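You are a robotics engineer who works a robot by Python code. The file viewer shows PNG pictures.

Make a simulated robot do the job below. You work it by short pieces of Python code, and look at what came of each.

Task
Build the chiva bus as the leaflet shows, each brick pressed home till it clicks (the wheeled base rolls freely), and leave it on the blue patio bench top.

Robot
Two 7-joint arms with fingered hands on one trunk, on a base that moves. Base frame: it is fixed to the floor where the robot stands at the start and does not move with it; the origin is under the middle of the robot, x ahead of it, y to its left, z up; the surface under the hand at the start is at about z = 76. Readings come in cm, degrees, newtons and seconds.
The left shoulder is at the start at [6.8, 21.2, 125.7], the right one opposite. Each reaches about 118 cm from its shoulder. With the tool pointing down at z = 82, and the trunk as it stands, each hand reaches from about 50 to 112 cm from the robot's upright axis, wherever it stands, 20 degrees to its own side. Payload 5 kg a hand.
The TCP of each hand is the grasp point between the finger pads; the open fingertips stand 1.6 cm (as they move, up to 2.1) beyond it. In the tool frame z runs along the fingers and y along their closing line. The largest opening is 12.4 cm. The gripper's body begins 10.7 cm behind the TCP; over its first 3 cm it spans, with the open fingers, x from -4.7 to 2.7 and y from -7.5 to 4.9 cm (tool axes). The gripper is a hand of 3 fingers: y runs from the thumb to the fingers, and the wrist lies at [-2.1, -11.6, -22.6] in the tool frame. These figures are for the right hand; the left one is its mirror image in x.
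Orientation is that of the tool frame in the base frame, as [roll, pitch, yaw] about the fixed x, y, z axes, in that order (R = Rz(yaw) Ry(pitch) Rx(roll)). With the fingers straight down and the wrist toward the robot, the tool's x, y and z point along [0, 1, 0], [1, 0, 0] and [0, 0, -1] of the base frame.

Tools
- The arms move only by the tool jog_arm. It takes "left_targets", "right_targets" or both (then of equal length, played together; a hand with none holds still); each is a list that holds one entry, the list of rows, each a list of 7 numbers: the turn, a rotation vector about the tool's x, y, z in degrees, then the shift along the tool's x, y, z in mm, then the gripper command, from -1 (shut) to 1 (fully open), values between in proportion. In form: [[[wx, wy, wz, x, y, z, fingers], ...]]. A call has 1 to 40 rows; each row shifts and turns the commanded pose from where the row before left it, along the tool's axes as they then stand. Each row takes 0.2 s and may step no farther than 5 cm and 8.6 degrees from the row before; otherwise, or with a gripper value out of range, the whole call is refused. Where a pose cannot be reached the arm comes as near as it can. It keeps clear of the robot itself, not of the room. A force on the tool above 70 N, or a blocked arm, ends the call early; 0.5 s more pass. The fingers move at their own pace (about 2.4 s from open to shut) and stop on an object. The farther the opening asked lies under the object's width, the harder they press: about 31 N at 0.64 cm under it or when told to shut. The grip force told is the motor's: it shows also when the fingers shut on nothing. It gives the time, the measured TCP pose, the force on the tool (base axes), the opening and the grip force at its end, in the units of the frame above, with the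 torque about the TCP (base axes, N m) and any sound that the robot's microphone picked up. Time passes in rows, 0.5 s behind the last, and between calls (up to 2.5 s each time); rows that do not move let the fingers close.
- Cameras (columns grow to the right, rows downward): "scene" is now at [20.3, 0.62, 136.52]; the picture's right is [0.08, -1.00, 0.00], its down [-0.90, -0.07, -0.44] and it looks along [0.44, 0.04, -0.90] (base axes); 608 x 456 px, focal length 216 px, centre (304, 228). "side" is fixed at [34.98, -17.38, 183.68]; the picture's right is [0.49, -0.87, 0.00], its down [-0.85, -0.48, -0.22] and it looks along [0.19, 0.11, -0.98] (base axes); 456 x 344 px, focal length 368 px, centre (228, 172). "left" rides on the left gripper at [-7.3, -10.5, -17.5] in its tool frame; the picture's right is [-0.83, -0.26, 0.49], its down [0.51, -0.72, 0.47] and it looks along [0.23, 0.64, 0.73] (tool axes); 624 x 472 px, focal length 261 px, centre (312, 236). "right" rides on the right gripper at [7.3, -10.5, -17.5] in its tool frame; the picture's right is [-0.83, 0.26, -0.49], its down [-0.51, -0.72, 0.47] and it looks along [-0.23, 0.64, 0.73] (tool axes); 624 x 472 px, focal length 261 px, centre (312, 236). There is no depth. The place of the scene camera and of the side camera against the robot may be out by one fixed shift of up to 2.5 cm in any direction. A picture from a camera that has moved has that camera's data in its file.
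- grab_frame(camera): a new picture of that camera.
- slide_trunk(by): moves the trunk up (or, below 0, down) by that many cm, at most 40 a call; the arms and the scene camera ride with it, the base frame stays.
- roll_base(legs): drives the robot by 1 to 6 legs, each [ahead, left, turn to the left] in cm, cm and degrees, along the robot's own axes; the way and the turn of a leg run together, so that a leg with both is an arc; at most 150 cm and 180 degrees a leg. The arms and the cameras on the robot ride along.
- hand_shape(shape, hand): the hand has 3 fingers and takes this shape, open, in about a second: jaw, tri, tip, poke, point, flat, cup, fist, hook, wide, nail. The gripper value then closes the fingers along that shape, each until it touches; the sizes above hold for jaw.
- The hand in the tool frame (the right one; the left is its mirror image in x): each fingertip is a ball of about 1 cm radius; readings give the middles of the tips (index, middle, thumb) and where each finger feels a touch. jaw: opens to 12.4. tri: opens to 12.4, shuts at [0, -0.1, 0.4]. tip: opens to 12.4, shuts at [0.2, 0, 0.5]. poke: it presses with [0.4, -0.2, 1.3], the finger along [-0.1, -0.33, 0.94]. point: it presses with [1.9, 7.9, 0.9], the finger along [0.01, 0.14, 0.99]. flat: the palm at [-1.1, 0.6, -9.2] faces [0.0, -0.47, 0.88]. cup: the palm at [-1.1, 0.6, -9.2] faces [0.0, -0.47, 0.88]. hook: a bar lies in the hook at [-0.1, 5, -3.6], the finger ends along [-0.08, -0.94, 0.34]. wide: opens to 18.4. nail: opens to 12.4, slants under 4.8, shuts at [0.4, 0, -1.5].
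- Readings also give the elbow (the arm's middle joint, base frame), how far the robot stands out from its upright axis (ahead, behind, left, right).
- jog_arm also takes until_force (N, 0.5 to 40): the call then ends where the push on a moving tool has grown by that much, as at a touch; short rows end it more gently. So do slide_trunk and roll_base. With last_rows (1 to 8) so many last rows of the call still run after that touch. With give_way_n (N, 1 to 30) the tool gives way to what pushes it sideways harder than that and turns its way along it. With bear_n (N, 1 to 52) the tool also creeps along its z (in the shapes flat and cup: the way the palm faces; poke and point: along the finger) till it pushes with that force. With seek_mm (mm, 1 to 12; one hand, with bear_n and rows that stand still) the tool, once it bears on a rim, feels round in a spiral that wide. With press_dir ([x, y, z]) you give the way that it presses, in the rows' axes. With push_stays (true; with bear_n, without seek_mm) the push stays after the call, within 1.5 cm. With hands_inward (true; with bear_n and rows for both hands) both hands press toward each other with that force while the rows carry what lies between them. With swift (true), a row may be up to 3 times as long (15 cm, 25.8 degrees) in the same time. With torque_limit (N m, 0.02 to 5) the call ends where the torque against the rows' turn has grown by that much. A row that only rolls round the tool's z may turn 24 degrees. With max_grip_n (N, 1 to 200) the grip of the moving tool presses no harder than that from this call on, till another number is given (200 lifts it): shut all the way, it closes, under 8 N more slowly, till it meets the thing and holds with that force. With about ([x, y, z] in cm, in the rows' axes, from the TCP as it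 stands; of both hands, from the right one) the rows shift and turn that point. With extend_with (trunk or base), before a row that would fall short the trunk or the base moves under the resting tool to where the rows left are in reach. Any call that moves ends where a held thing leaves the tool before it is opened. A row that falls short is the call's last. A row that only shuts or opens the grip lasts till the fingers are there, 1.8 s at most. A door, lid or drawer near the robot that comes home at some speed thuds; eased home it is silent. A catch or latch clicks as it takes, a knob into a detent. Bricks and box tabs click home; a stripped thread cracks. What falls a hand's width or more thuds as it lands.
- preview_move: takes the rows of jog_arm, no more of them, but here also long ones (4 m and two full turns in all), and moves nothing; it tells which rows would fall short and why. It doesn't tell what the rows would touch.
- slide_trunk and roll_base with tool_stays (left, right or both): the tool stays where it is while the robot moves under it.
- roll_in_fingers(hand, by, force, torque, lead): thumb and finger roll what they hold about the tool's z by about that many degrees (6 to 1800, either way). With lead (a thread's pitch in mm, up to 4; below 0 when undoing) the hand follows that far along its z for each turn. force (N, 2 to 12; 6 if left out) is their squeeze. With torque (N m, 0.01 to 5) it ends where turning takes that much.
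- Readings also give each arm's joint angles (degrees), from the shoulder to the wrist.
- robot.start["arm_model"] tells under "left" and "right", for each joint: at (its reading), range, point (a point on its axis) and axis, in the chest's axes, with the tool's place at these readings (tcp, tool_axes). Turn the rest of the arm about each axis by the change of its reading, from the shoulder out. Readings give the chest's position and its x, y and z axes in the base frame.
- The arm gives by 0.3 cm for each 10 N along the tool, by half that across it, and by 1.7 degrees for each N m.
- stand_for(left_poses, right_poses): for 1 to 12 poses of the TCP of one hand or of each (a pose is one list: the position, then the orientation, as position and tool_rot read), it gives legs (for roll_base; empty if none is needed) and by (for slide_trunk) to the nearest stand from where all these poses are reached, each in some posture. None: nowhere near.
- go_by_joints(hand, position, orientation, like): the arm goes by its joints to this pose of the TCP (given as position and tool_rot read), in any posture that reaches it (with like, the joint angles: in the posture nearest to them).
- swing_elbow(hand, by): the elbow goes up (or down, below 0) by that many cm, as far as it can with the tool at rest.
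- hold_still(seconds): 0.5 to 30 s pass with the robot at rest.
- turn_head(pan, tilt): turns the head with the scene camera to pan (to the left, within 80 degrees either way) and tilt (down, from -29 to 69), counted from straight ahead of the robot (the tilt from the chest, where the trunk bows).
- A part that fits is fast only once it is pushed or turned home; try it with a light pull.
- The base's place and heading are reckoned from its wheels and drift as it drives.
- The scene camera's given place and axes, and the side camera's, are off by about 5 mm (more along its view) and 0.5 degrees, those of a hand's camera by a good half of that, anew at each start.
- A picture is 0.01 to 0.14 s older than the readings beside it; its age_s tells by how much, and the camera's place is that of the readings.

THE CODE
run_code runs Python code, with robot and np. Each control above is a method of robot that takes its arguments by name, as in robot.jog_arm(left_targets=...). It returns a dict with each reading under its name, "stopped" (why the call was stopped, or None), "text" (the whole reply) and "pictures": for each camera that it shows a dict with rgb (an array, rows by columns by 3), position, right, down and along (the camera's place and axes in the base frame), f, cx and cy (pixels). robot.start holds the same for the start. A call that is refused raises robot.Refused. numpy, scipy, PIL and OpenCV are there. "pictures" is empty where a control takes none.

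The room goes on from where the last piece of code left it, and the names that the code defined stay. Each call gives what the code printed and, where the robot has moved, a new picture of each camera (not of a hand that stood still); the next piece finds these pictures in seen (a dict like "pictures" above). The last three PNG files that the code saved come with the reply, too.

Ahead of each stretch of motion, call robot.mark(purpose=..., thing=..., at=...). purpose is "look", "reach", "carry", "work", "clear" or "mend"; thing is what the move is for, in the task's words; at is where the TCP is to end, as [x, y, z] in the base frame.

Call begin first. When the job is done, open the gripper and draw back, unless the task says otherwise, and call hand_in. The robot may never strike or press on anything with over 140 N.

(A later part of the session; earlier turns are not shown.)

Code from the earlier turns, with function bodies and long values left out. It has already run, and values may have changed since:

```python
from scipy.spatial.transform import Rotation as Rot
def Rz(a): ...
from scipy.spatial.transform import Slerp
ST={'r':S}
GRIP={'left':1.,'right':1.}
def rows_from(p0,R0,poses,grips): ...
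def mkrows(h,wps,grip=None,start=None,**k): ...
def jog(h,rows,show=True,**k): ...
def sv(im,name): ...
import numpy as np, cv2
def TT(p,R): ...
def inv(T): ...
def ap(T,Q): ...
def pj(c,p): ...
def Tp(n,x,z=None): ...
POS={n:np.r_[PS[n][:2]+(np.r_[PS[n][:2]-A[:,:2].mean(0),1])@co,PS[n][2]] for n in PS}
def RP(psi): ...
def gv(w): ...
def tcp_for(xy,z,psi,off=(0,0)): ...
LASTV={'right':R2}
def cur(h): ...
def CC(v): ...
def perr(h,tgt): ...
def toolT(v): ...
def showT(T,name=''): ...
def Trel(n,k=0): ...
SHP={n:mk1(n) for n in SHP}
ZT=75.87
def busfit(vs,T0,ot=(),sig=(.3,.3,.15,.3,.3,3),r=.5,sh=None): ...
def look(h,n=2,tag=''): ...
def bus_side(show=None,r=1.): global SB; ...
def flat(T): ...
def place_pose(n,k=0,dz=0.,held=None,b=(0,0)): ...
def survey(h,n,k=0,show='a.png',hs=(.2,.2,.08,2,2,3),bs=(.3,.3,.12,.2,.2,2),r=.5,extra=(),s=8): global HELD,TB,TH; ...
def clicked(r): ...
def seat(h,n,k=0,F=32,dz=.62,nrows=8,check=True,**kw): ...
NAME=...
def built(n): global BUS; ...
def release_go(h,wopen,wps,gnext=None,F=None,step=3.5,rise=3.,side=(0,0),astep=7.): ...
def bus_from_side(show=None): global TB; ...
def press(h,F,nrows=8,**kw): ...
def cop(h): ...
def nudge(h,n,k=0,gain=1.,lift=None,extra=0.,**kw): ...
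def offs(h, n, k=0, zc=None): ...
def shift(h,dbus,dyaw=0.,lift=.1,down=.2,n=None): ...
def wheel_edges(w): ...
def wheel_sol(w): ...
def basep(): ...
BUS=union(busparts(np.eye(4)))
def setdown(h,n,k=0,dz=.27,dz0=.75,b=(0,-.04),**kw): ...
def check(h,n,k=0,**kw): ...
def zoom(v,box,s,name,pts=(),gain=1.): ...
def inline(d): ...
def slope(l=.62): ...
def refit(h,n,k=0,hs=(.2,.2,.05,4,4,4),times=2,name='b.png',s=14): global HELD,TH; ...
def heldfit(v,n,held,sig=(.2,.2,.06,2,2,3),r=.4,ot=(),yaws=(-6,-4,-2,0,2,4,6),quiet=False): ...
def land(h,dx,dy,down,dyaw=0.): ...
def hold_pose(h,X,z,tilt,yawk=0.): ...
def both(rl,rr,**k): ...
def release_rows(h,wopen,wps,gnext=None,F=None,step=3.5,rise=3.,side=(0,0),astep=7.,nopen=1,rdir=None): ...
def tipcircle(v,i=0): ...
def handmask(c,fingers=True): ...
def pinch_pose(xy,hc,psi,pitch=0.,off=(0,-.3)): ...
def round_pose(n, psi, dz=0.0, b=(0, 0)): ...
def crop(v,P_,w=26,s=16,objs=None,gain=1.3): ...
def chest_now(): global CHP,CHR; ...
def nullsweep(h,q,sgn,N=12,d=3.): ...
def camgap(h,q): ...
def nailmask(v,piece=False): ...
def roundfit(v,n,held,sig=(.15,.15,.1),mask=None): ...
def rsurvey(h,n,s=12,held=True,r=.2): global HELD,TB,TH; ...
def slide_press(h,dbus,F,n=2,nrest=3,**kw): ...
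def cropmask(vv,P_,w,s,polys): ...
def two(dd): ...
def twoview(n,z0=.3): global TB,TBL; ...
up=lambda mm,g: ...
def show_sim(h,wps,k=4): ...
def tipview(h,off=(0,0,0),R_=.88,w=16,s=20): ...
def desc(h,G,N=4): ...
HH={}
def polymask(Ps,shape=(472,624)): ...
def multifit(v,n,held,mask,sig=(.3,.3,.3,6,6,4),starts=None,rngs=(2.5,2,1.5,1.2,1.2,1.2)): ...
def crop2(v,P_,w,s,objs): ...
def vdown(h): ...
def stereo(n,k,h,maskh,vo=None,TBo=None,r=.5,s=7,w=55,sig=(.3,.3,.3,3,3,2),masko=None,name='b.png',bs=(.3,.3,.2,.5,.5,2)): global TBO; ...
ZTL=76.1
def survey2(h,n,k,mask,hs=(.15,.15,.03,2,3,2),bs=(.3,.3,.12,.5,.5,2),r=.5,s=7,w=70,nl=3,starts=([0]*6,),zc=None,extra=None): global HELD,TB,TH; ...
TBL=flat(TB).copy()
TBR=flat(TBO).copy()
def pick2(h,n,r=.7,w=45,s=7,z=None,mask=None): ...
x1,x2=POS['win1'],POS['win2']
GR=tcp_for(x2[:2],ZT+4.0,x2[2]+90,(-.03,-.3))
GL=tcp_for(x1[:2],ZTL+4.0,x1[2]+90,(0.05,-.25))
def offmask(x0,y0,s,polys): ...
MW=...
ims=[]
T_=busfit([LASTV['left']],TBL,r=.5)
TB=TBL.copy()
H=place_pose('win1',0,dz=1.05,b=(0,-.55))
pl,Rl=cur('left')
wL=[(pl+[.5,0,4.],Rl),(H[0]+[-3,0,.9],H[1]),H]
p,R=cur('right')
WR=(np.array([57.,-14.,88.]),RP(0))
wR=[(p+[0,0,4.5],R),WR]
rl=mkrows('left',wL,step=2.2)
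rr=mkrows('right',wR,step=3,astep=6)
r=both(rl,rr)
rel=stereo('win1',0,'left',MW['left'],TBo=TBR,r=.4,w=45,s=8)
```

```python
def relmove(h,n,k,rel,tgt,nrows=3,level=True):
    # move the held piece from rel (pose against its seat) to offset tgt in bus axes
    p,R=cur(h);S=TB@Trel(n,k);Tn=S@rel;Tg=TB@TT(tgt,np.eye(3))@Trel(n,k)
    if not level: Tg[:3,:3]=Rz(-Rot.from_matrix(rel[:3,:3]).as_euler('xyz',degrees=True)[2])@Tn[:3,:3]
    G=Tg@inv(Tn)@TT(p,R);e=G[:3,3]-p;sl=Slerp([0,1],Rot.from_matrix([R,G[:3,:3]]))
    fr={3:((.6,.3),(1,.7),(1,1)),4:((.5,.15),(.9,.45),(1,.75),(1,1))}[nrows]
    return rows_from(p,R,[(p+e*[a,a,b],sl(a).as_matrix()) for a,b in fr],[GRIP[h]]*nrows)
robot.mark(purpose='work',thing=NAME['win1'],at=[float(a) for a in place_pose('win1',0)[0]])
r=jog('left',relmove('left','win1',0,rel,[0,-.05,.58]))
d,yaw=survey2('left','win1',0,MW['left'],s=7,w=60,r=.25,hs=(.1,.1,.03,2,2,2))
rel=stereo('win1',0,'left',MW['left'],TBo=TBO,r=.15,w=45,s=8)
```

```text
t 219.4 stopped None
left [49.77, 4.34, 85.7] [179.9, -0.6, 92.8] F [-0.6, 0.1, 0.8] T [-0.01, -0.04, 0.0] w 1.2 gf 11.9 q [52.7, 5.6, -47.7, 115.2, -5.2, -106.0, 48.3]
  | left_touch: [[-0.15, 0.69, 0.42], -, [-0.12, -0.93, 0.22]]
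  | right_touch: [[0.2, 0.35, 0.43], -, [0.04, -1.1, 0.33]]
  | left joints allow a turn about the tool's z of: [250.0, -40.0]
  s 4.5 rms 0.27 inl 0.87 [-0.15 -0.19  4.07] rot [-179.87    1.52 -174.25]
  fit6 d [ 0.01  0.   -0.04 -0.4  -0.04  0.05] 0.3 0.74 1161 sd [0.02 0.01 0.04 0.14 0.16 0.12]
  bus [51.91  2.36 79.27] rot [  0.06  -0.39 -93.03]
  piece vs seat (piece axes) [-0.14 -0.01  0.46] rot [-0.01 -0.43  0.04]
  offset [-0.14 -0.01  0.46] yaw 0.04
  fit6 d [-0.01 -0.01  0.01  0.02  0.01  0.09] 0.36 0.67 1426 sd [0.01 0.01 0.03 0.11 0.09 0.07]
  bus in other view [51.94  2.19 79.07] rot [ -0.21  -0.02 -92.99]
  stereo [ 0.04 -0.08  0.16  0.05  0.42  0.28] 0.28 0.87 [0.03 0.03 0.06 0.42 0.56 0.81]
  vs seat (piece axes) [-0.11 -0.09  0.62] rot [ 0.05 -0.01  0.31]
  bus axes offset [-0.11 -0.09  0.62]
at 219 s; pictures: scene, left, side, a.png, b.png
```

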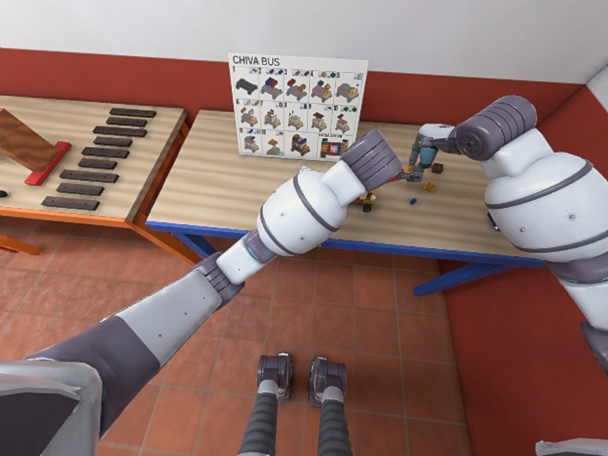

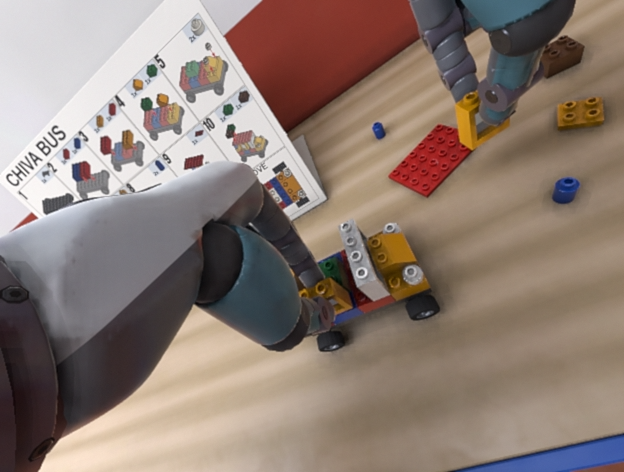

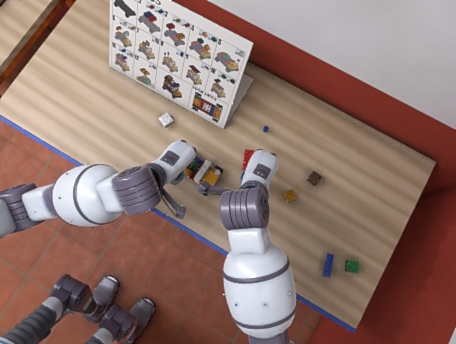

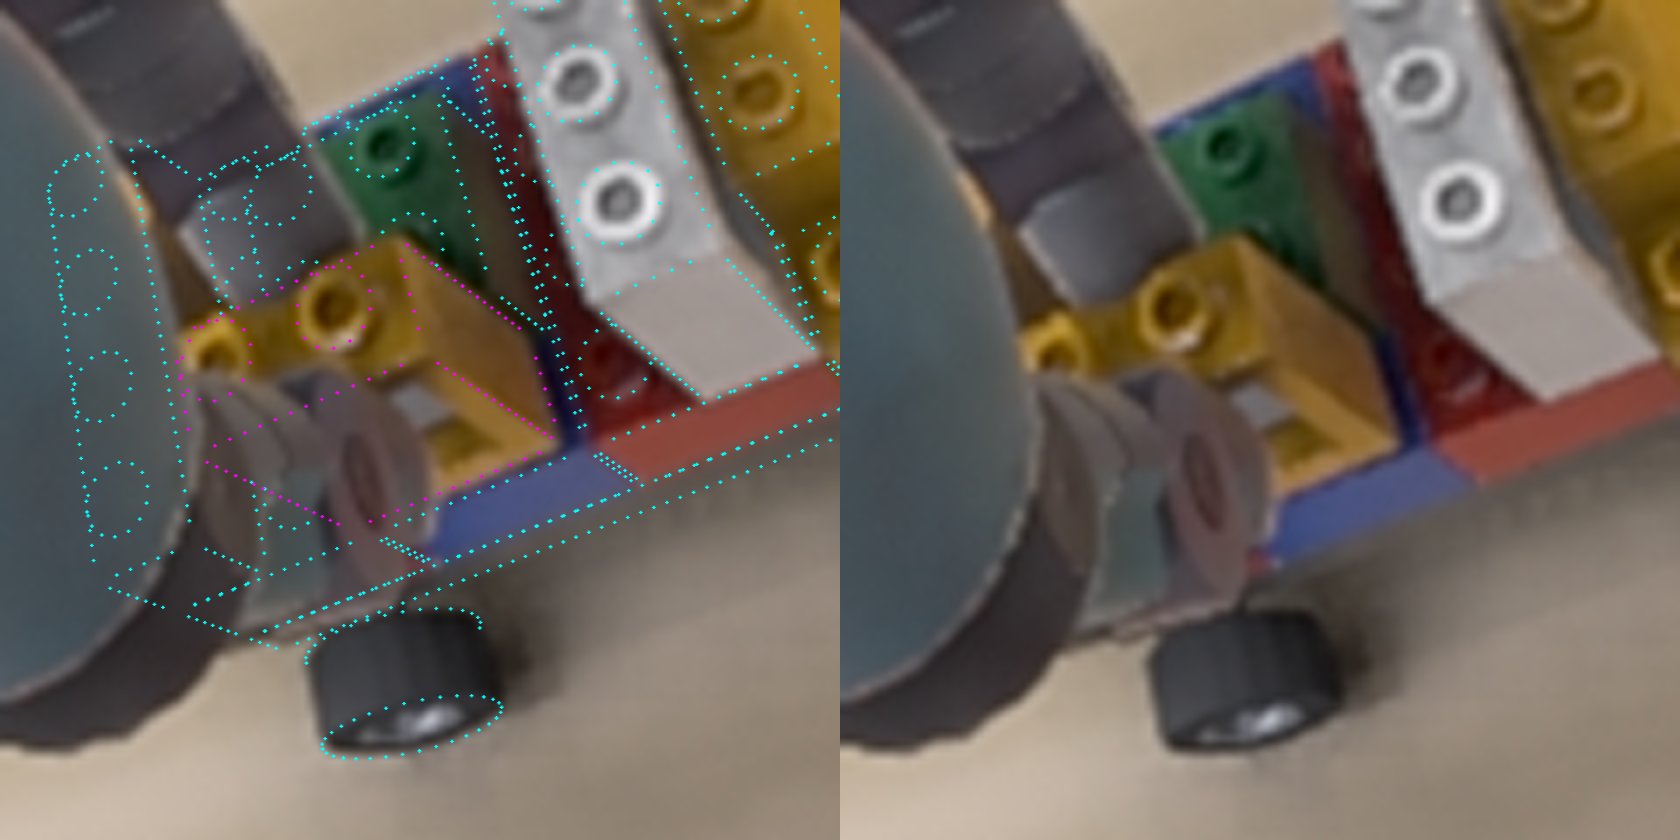

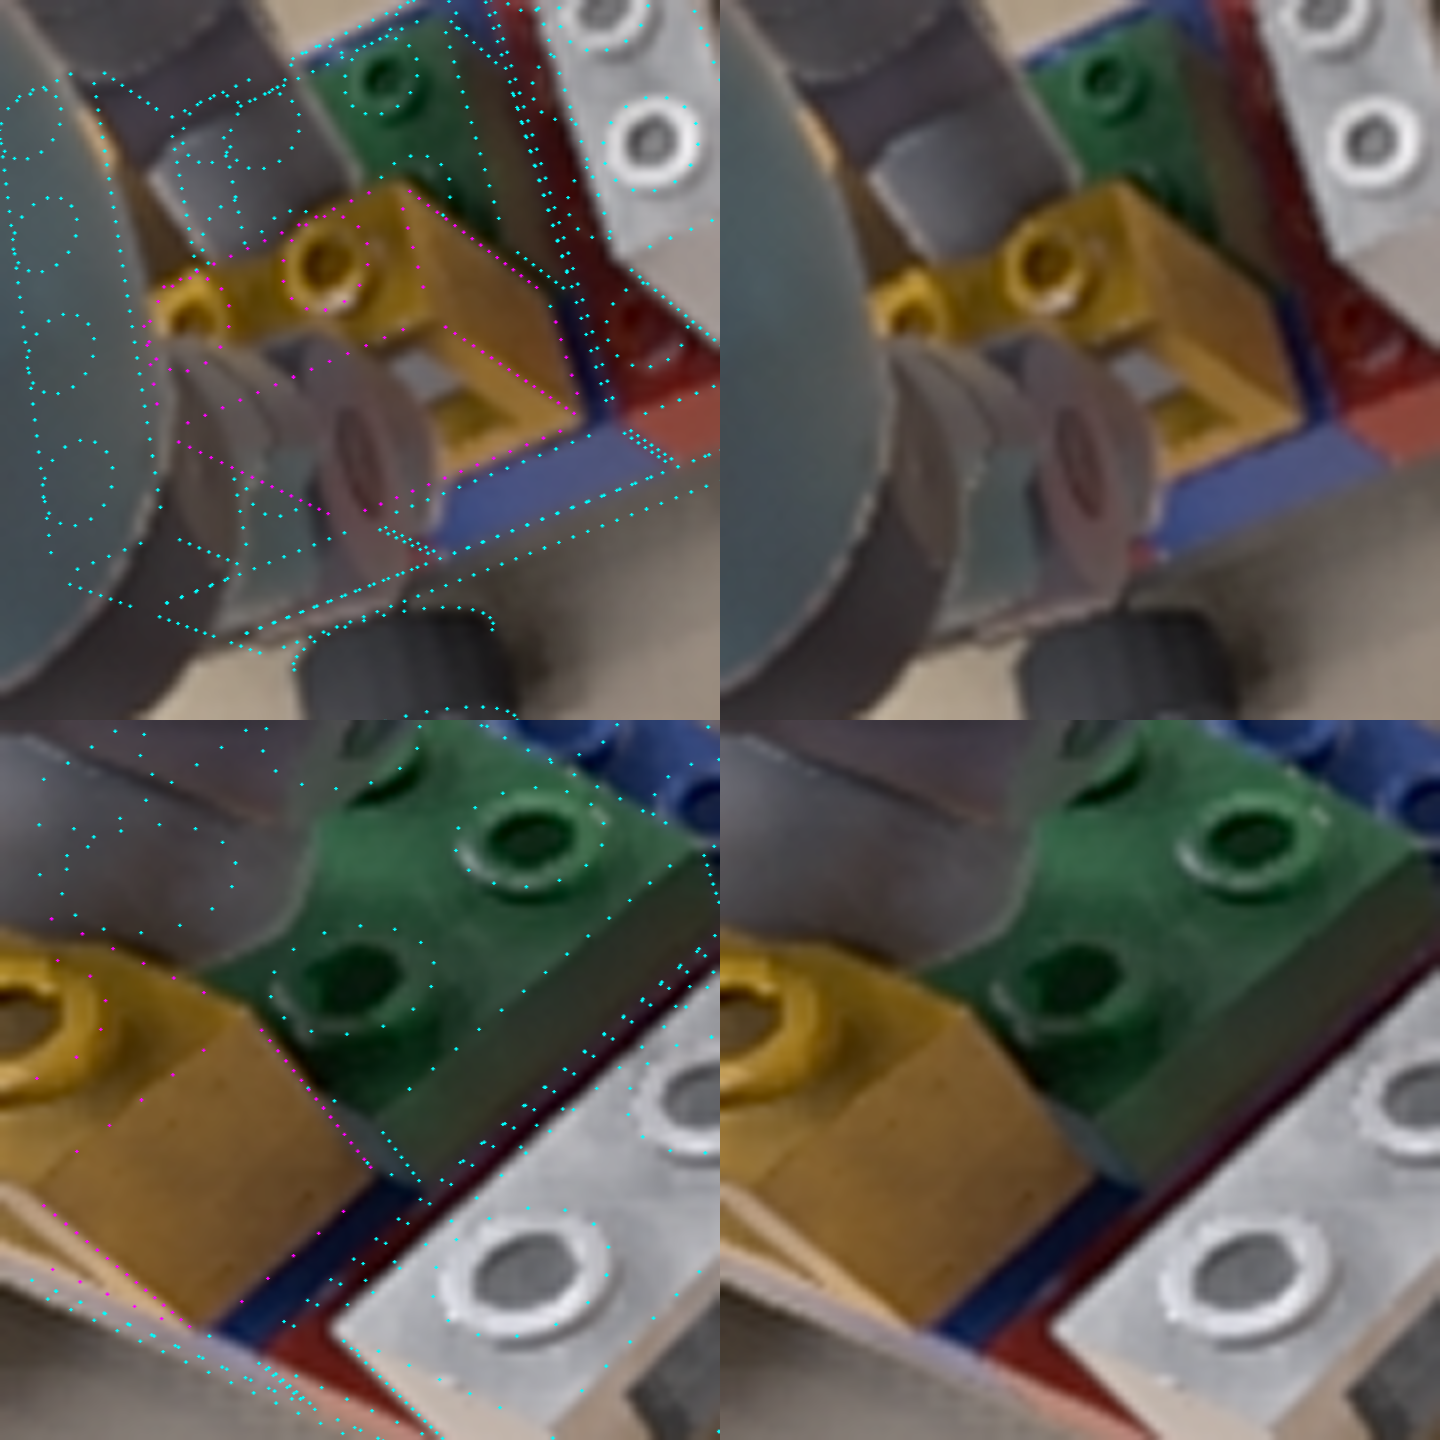

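```python
HELD=inv(toolT(LASTV['left']))@TB@Trel('win1',0)@rel;showT(HELD)
r=land('left',.11,.05,.36)
d,yaw=survey2('left','win1',0,MW['left'],s=7,w=60,r=.2,hs=(.1,.1,.03,2,2,2))
rel=stereo('win1',0,'left',MW['left'],TBo=TBO,r=.15,w=45,s=8)
if abs(rel[0,3])<.075 and abs(rel[1,3]+.02)<.075:
    ok=press('left',10,nrows=7,press_dir=vdown('left'))
    d,yaw=survey2('left','win1',0,MW['left'],s=7,w=60,r=.2,hs=(.1,.1,.08,2,2,2))
    rel=stereo('win1',0,'left',MW['left'],TBo=TBO,r=.15,w=45,s=8)
```

```text
[-0.17 -0.27  3.91] rot [-179.82    1.1  -174.53]
t 220.4 stopped None
left [49.94, 4.14, 85.42] [179.9, -0.6, 92.8] F [0.3, 0.2, 1.4] T [0.0, -0.04, -0.02] w 1.2 gf 11.9 q [52.6, 5.6, -47.8, 114.9, -5.3, -105.6, 48.4]
  | left_touch: [[-0.22, 0.69, 0.42], -, [-0.09, -0.93, 0.31]]
  | right_touch: [[0.13, 0.4, 0.47], -, [0.17, -1.07, 0.31]]
  | left joints allow a turn about the tool's z of: [250.0, -40.0]
  s 4.5 rms 0.23 inl 0.93 [-0.15 -0.23  3.91] rot [-179.12    0.79 -174.35]
  fit6 d [ 0.01  0.    0.02 -0.42 -0.18  0.  ] 0.32 0.72 1127 sd [0.02 0.01 0.04 0.15 0.17 0.12]
  bus [51.96  2.4  79.29] rot [  0.2   -0.41 -93.03]
  piece vs seat (piece axes) [0.04 0.   0.35] rot [0.76 0.42 0.15]
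  offset [0.04 0.   0.35] yaw 0.15
  fit6 d [-0.01  0.03 -0.01 -0.08  0.01 -0.03] 0.36 0.65 1423 sd [0.01 0.01 0.03 0.11 0.09 0.07]
  bus in other view [51.94  2.22 79.07] rot [ -0.21  -0.1  -93.02]
  stereo [-0.02  0.04 -0.01  0.43  0.33 -0.21] 0.25 0.89 [0.03 0.03 0.06 0.38 0.49 0.74]
  vs seat (piece axes) [0.02 0.04 0.34] rot [ 1.19  0.74 -0.05]
  bus axes offset [0.02 0.04 0.34]
t 222.1 stopped None
left [49.75, 4.15, 85.07] [179.6, -0.5, 92.7] F [0.9, 0.7, 10.6] T [-0.03, -0.09, -0.03] w 1.27 gf 11.7 q [52.3, 5.7, -47.9, 114.7, -5.6, -104.9, 48.5]
  | left_touch: [[-0.31, 0.97, 0.8], -, [-0.05, -0.86, 0.31]]
  | right_touch: [[0.19, 0.34, 0.5], -, [0.17, -1.05, 0.31]]
  | left joints allow a turn about the tool's z of: [250.0, -40.0]
no click
  s 4.1 rms 0.27 inl 0.82 [-0.03 -0.25  3.89] rot [-179.72   -0.67 -173.84]
  fit6 d [ 0.01 -0.06 -0.03 -0.4  -0.08 -0.  ] 0.32 0.71 1075 sd [0.02 0.01 0.04 0.15 0.16 0.13]
  bus [51.93  2.54 79.27] rot [  0.1   -0.39 -93.03]
  piece vs seat (piece axes) [ 0.11 -0.01  0.08] rot [ 0.5   1.73 -0.38]
  offset [ 0.11 -0.01  0.08] yaw -0.38
  fit6 d [ 0.    0.02  0.01  0.08 -0.01 -0.05] 0.36 0.66 1401 sd [0.01 0.01 0.03 0.11 0.09 0.07]
  bus in other view [51.95  2.34 79.07] rot [ -0.2   -0.02 -93.07]
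  stereo [-0.07  0.04  0.03  0.38  1.17  0.03] 0.26 0.87 [0.03 0.03 0.06 0.37 0.48 0.77]
  vs seat (piece axes) [0.04 0.03 0.11] rot [ 0.87  2.9  -0.34]
  bus axes offset [0.04 0.03 0.11]
at 222 s; pictures: scene, left, side, a.png, b.png
```

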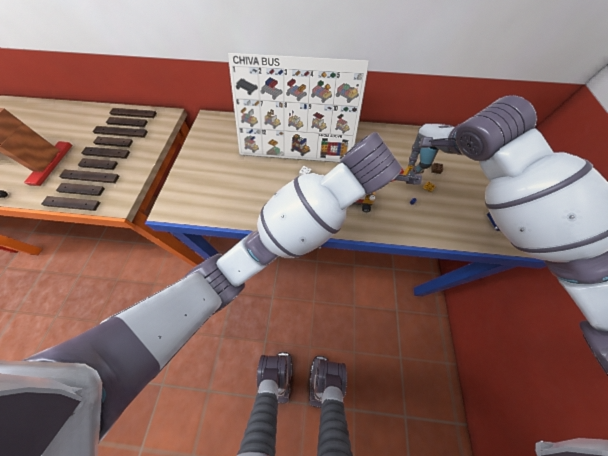

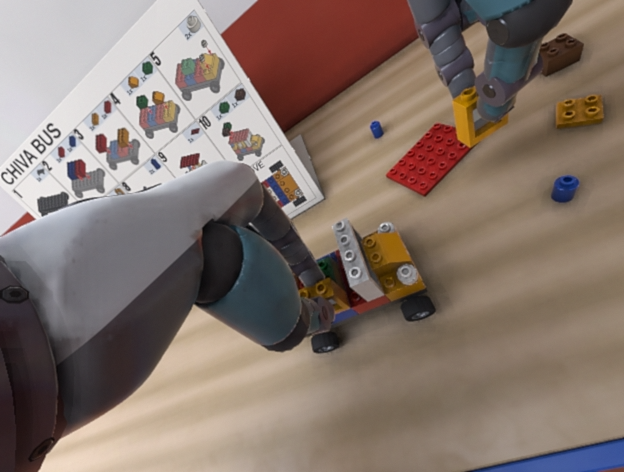

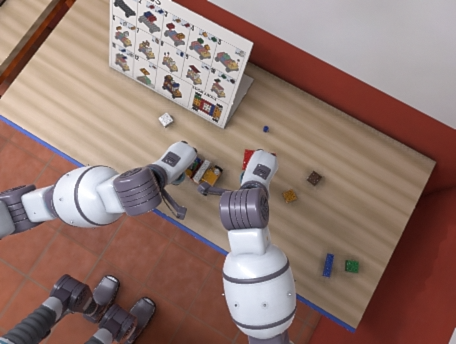

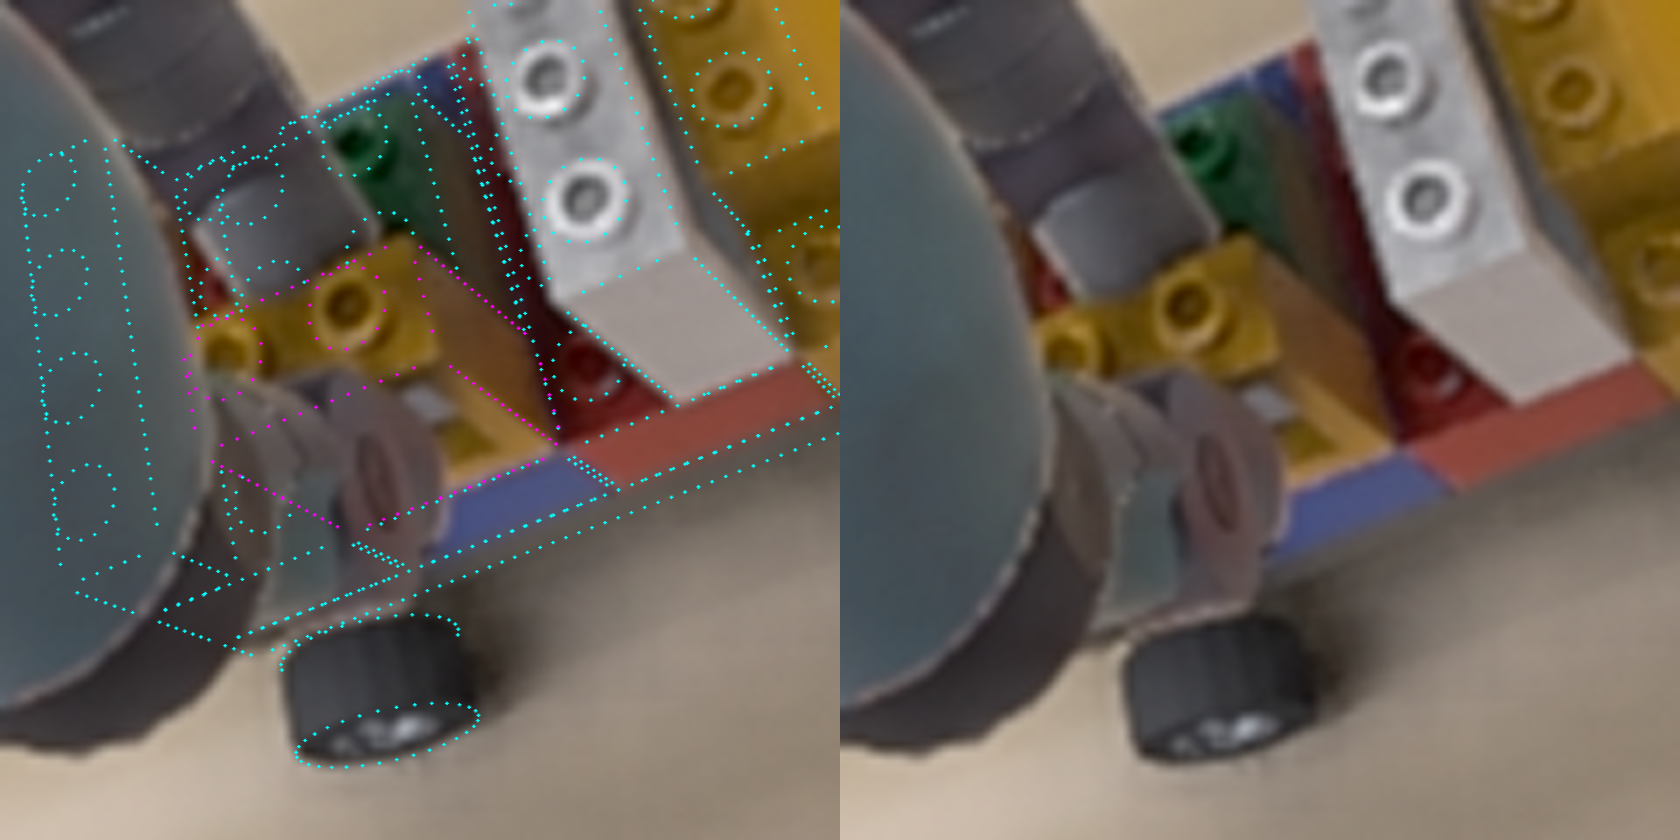

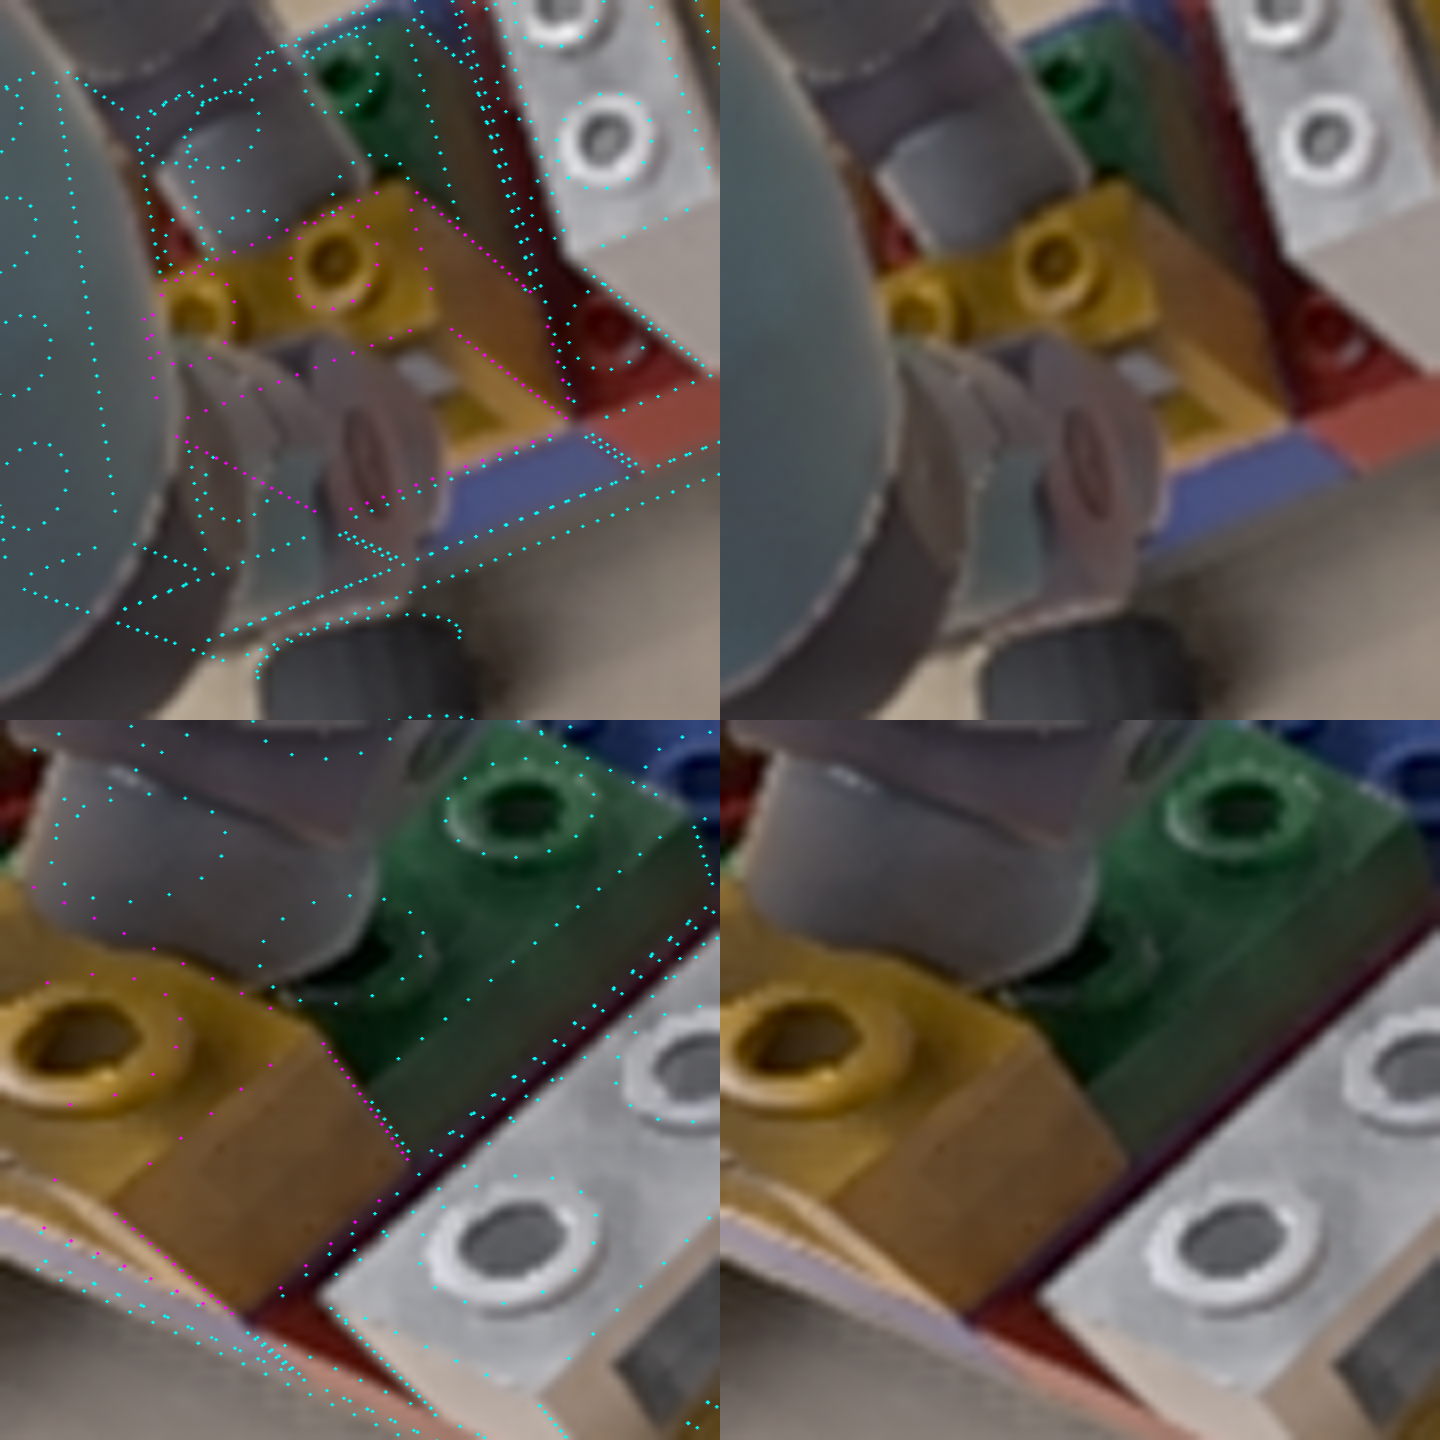

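```python
v=LASTV['left'];Tw=TB@Trel('win1',0)@rel;top=ap(inv(toolT(v)),ap(Tw,[0,0,4.2]));print('top in tool',top)
dx=(top[0]-.05+.22)*10;g=gv(2.4)
p,R=cur('left');robot.mark(purpose='work',thing=NAME['win1'],at=[float(p[0]-.8),float(p[1]),float(p[2]+2.)])
r=jog('left',[[0,0,0,0,0,-4,-1],[0,0,0,0,0,0,g],[0,0,0,0,0,-12,g],[0,0,0,0,0,-12,g],[0,0,0,float(dx),-8,0,-1],[0,0,0,0,0,0,-1]]);print(r['left_fingertips'])
v=look('left',n=3,tag='win1 top');print('top in tool',ap(inv(toolT(v)),ap(Tw,[0,0,4.2])))
vo=look('right',n=3,tag='win1 top R')
sv(np.vstack([crop2(v,ap(Tw,[0,0,3]),45,8,[(BUS,TB),(SHP['win1'],Tw)]),crop2(vo,ap(TBO@inv(TB)@Tw,[0,0,4]),45,8,[(BUS,TBO),(SHP['win1'],TBO@inv(TB)@Tw)])]),'a.png')
```

```text
top in tool [-0.1  -0.26 -0.34]
t 224.6 stopped None
left [49.06, 4.2, 87.49] [179.9, -0.7, 92.1] F [0.1, -0.7, 0.5] T [-0.01, 0.03, 0.0] w 0.98 gf 0.1 q [53.2, 4.8, -47.4, 116.9, -5.2, -108.3, 47.2]
  | right_touch: [[0.23, 0.45, 0.51], -, [0.07, -1.18, 0.28]]
  | left joints allow a turn about the tool's z of: [240.0, -50.0]
[[-0.29, 1.32, 0.51], [1.21, -0.43, -5.61], [0.0, -1.5, 0.3]]
top in tool [-0.21  0.5   2.02]
at 225 s; pictures: scene, left, side, a.png
```

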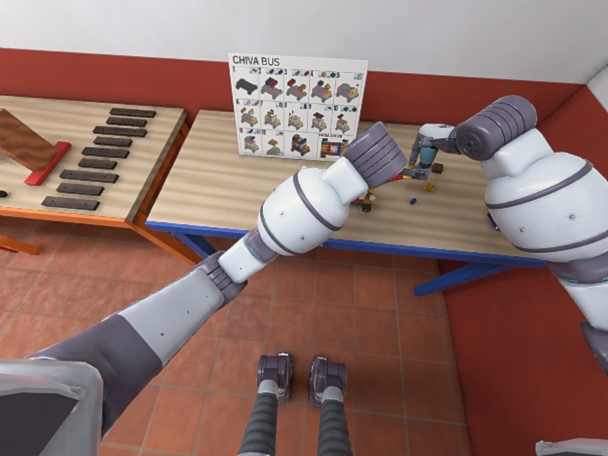

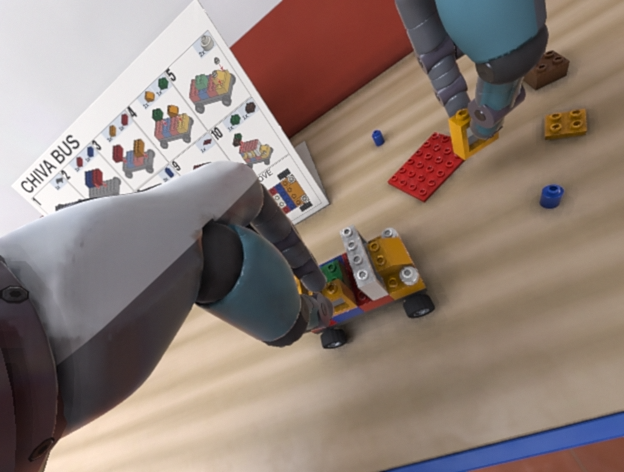

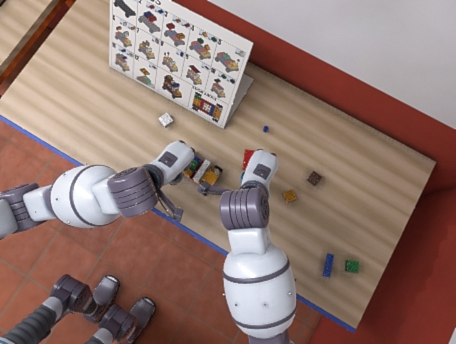

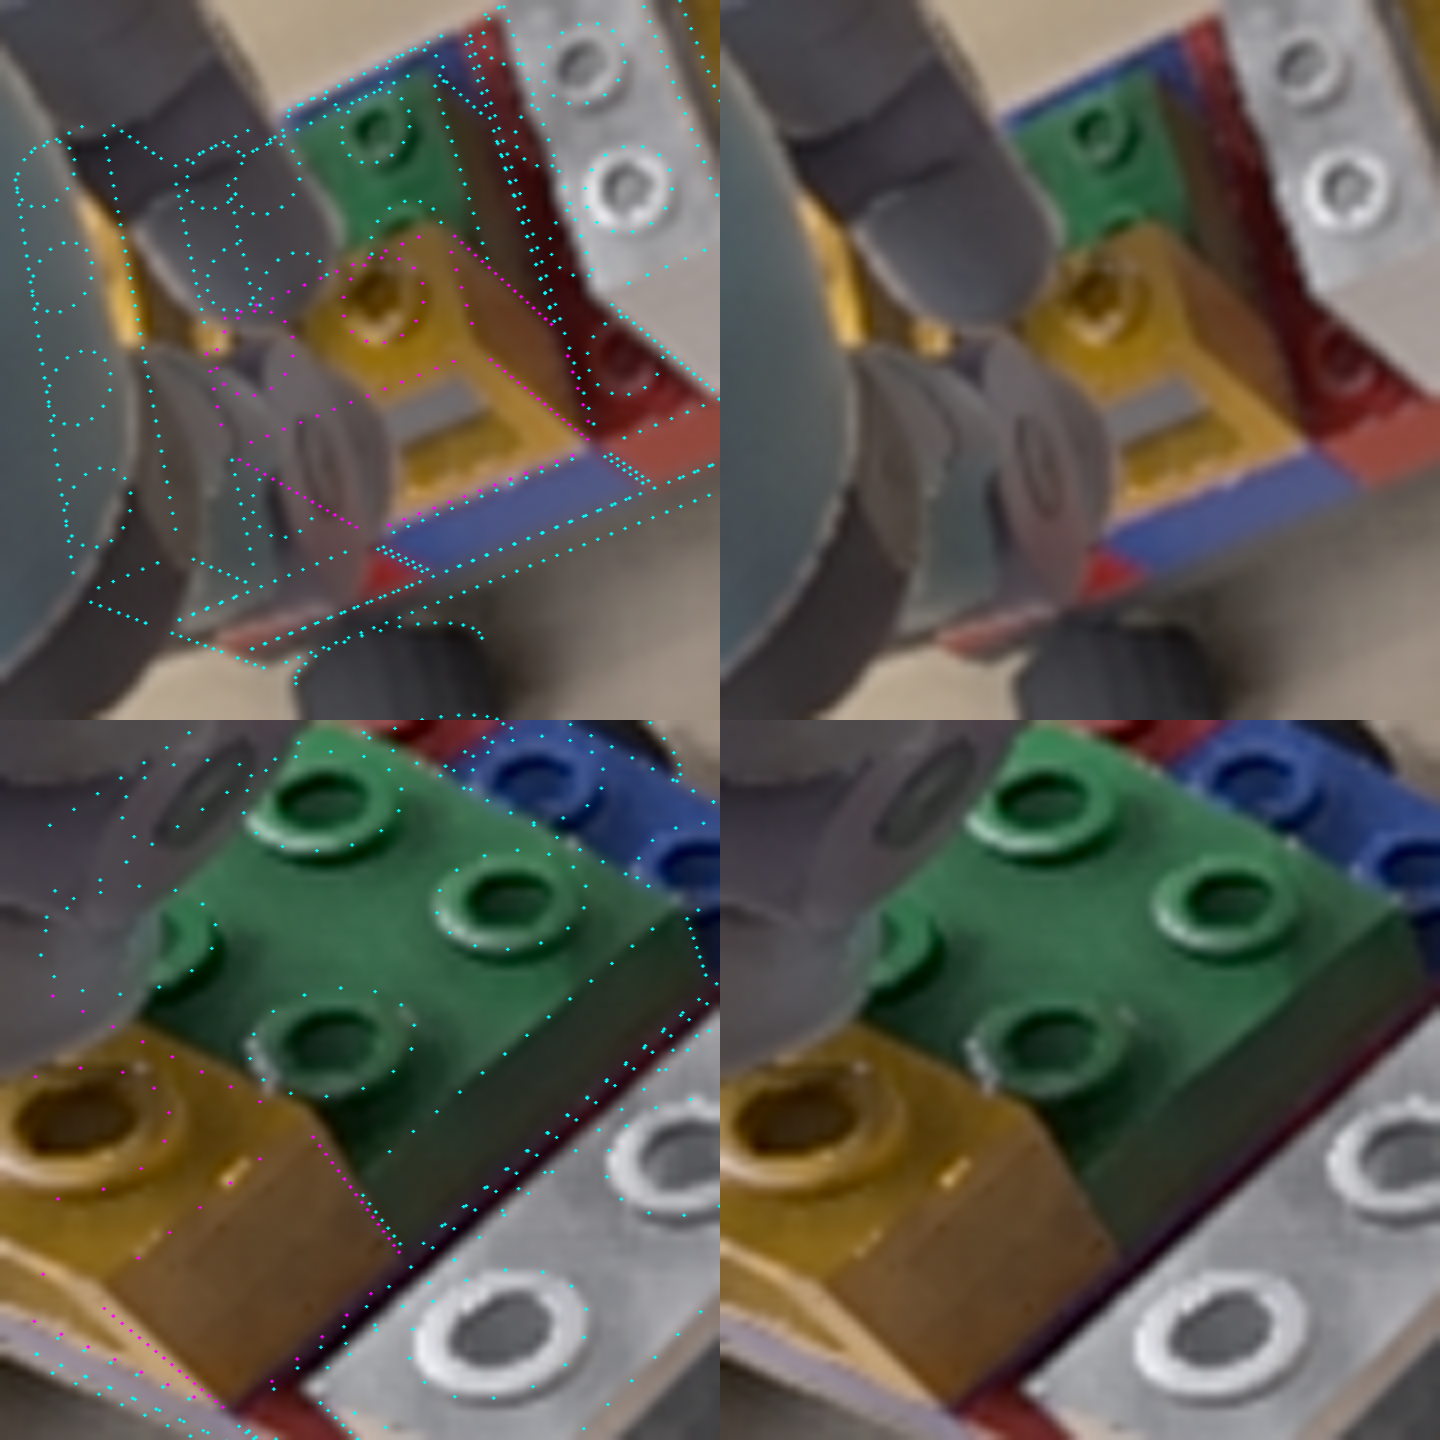

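```python
ok=press('left',11,nrows=7);print(ST['r']['left_fingertips'])
v=look('left',n=3,tag='win1 pressed');Ts=TB@Trel('win1')
vo=look('right',n=3,tag='win1 pressed R');TBO=busfit([vo],TBO,r=.2);showT(TBO)
sv(np.vstack([crop2(v,ap(Ts,[0,0,3]),45,8,[(BUS,TB),(SHP['win1'],Ts)]),crop2(vo,ap(TBO@Trel('win1'),[0,0,4]),45,8,[(BUS,TBO),(SHP['win1'],TBO@Trel('win1'))])]),'a.png')
```

```text
t 226.7 stopped None
left [49.12, 4.08, 86.88] [179.3, -0.6, 92.2] F [1.6, -0.4, 10.9] T [0.02, -0.11, -0.01] w 0.01 gf 11.8 q [52.7, 5.1, -47.6, 116.6, -5.7, -107.0, 47.5]
  | left_touch: [[0.13, 0.45, 1.02], -, -]
  | right_touch: [[0.2, 0.4, 0.49], -, [0.06, -1.06, 0.25]]
  | left joints allow a turn about the tool's z of: [240.0, -40.0]
  | heard: click
CLICK
[[-0.32, 0.58, 0.51], [1.13, -0.42, -6.49], [0.11, -0.75, 0.4]]
  fit6 d [-0.05 -0.08 -0.04 -0.03 -0.01  0.21] 0.35 0.67 1511 sd [0.01 0.01 0.02 0.1  0.09 0.06]
   [51.94  2.06 79.04] rot [ -0.2   -0.05 -92.86]
at 229 s; pictures: scene, left, side, a.png
```

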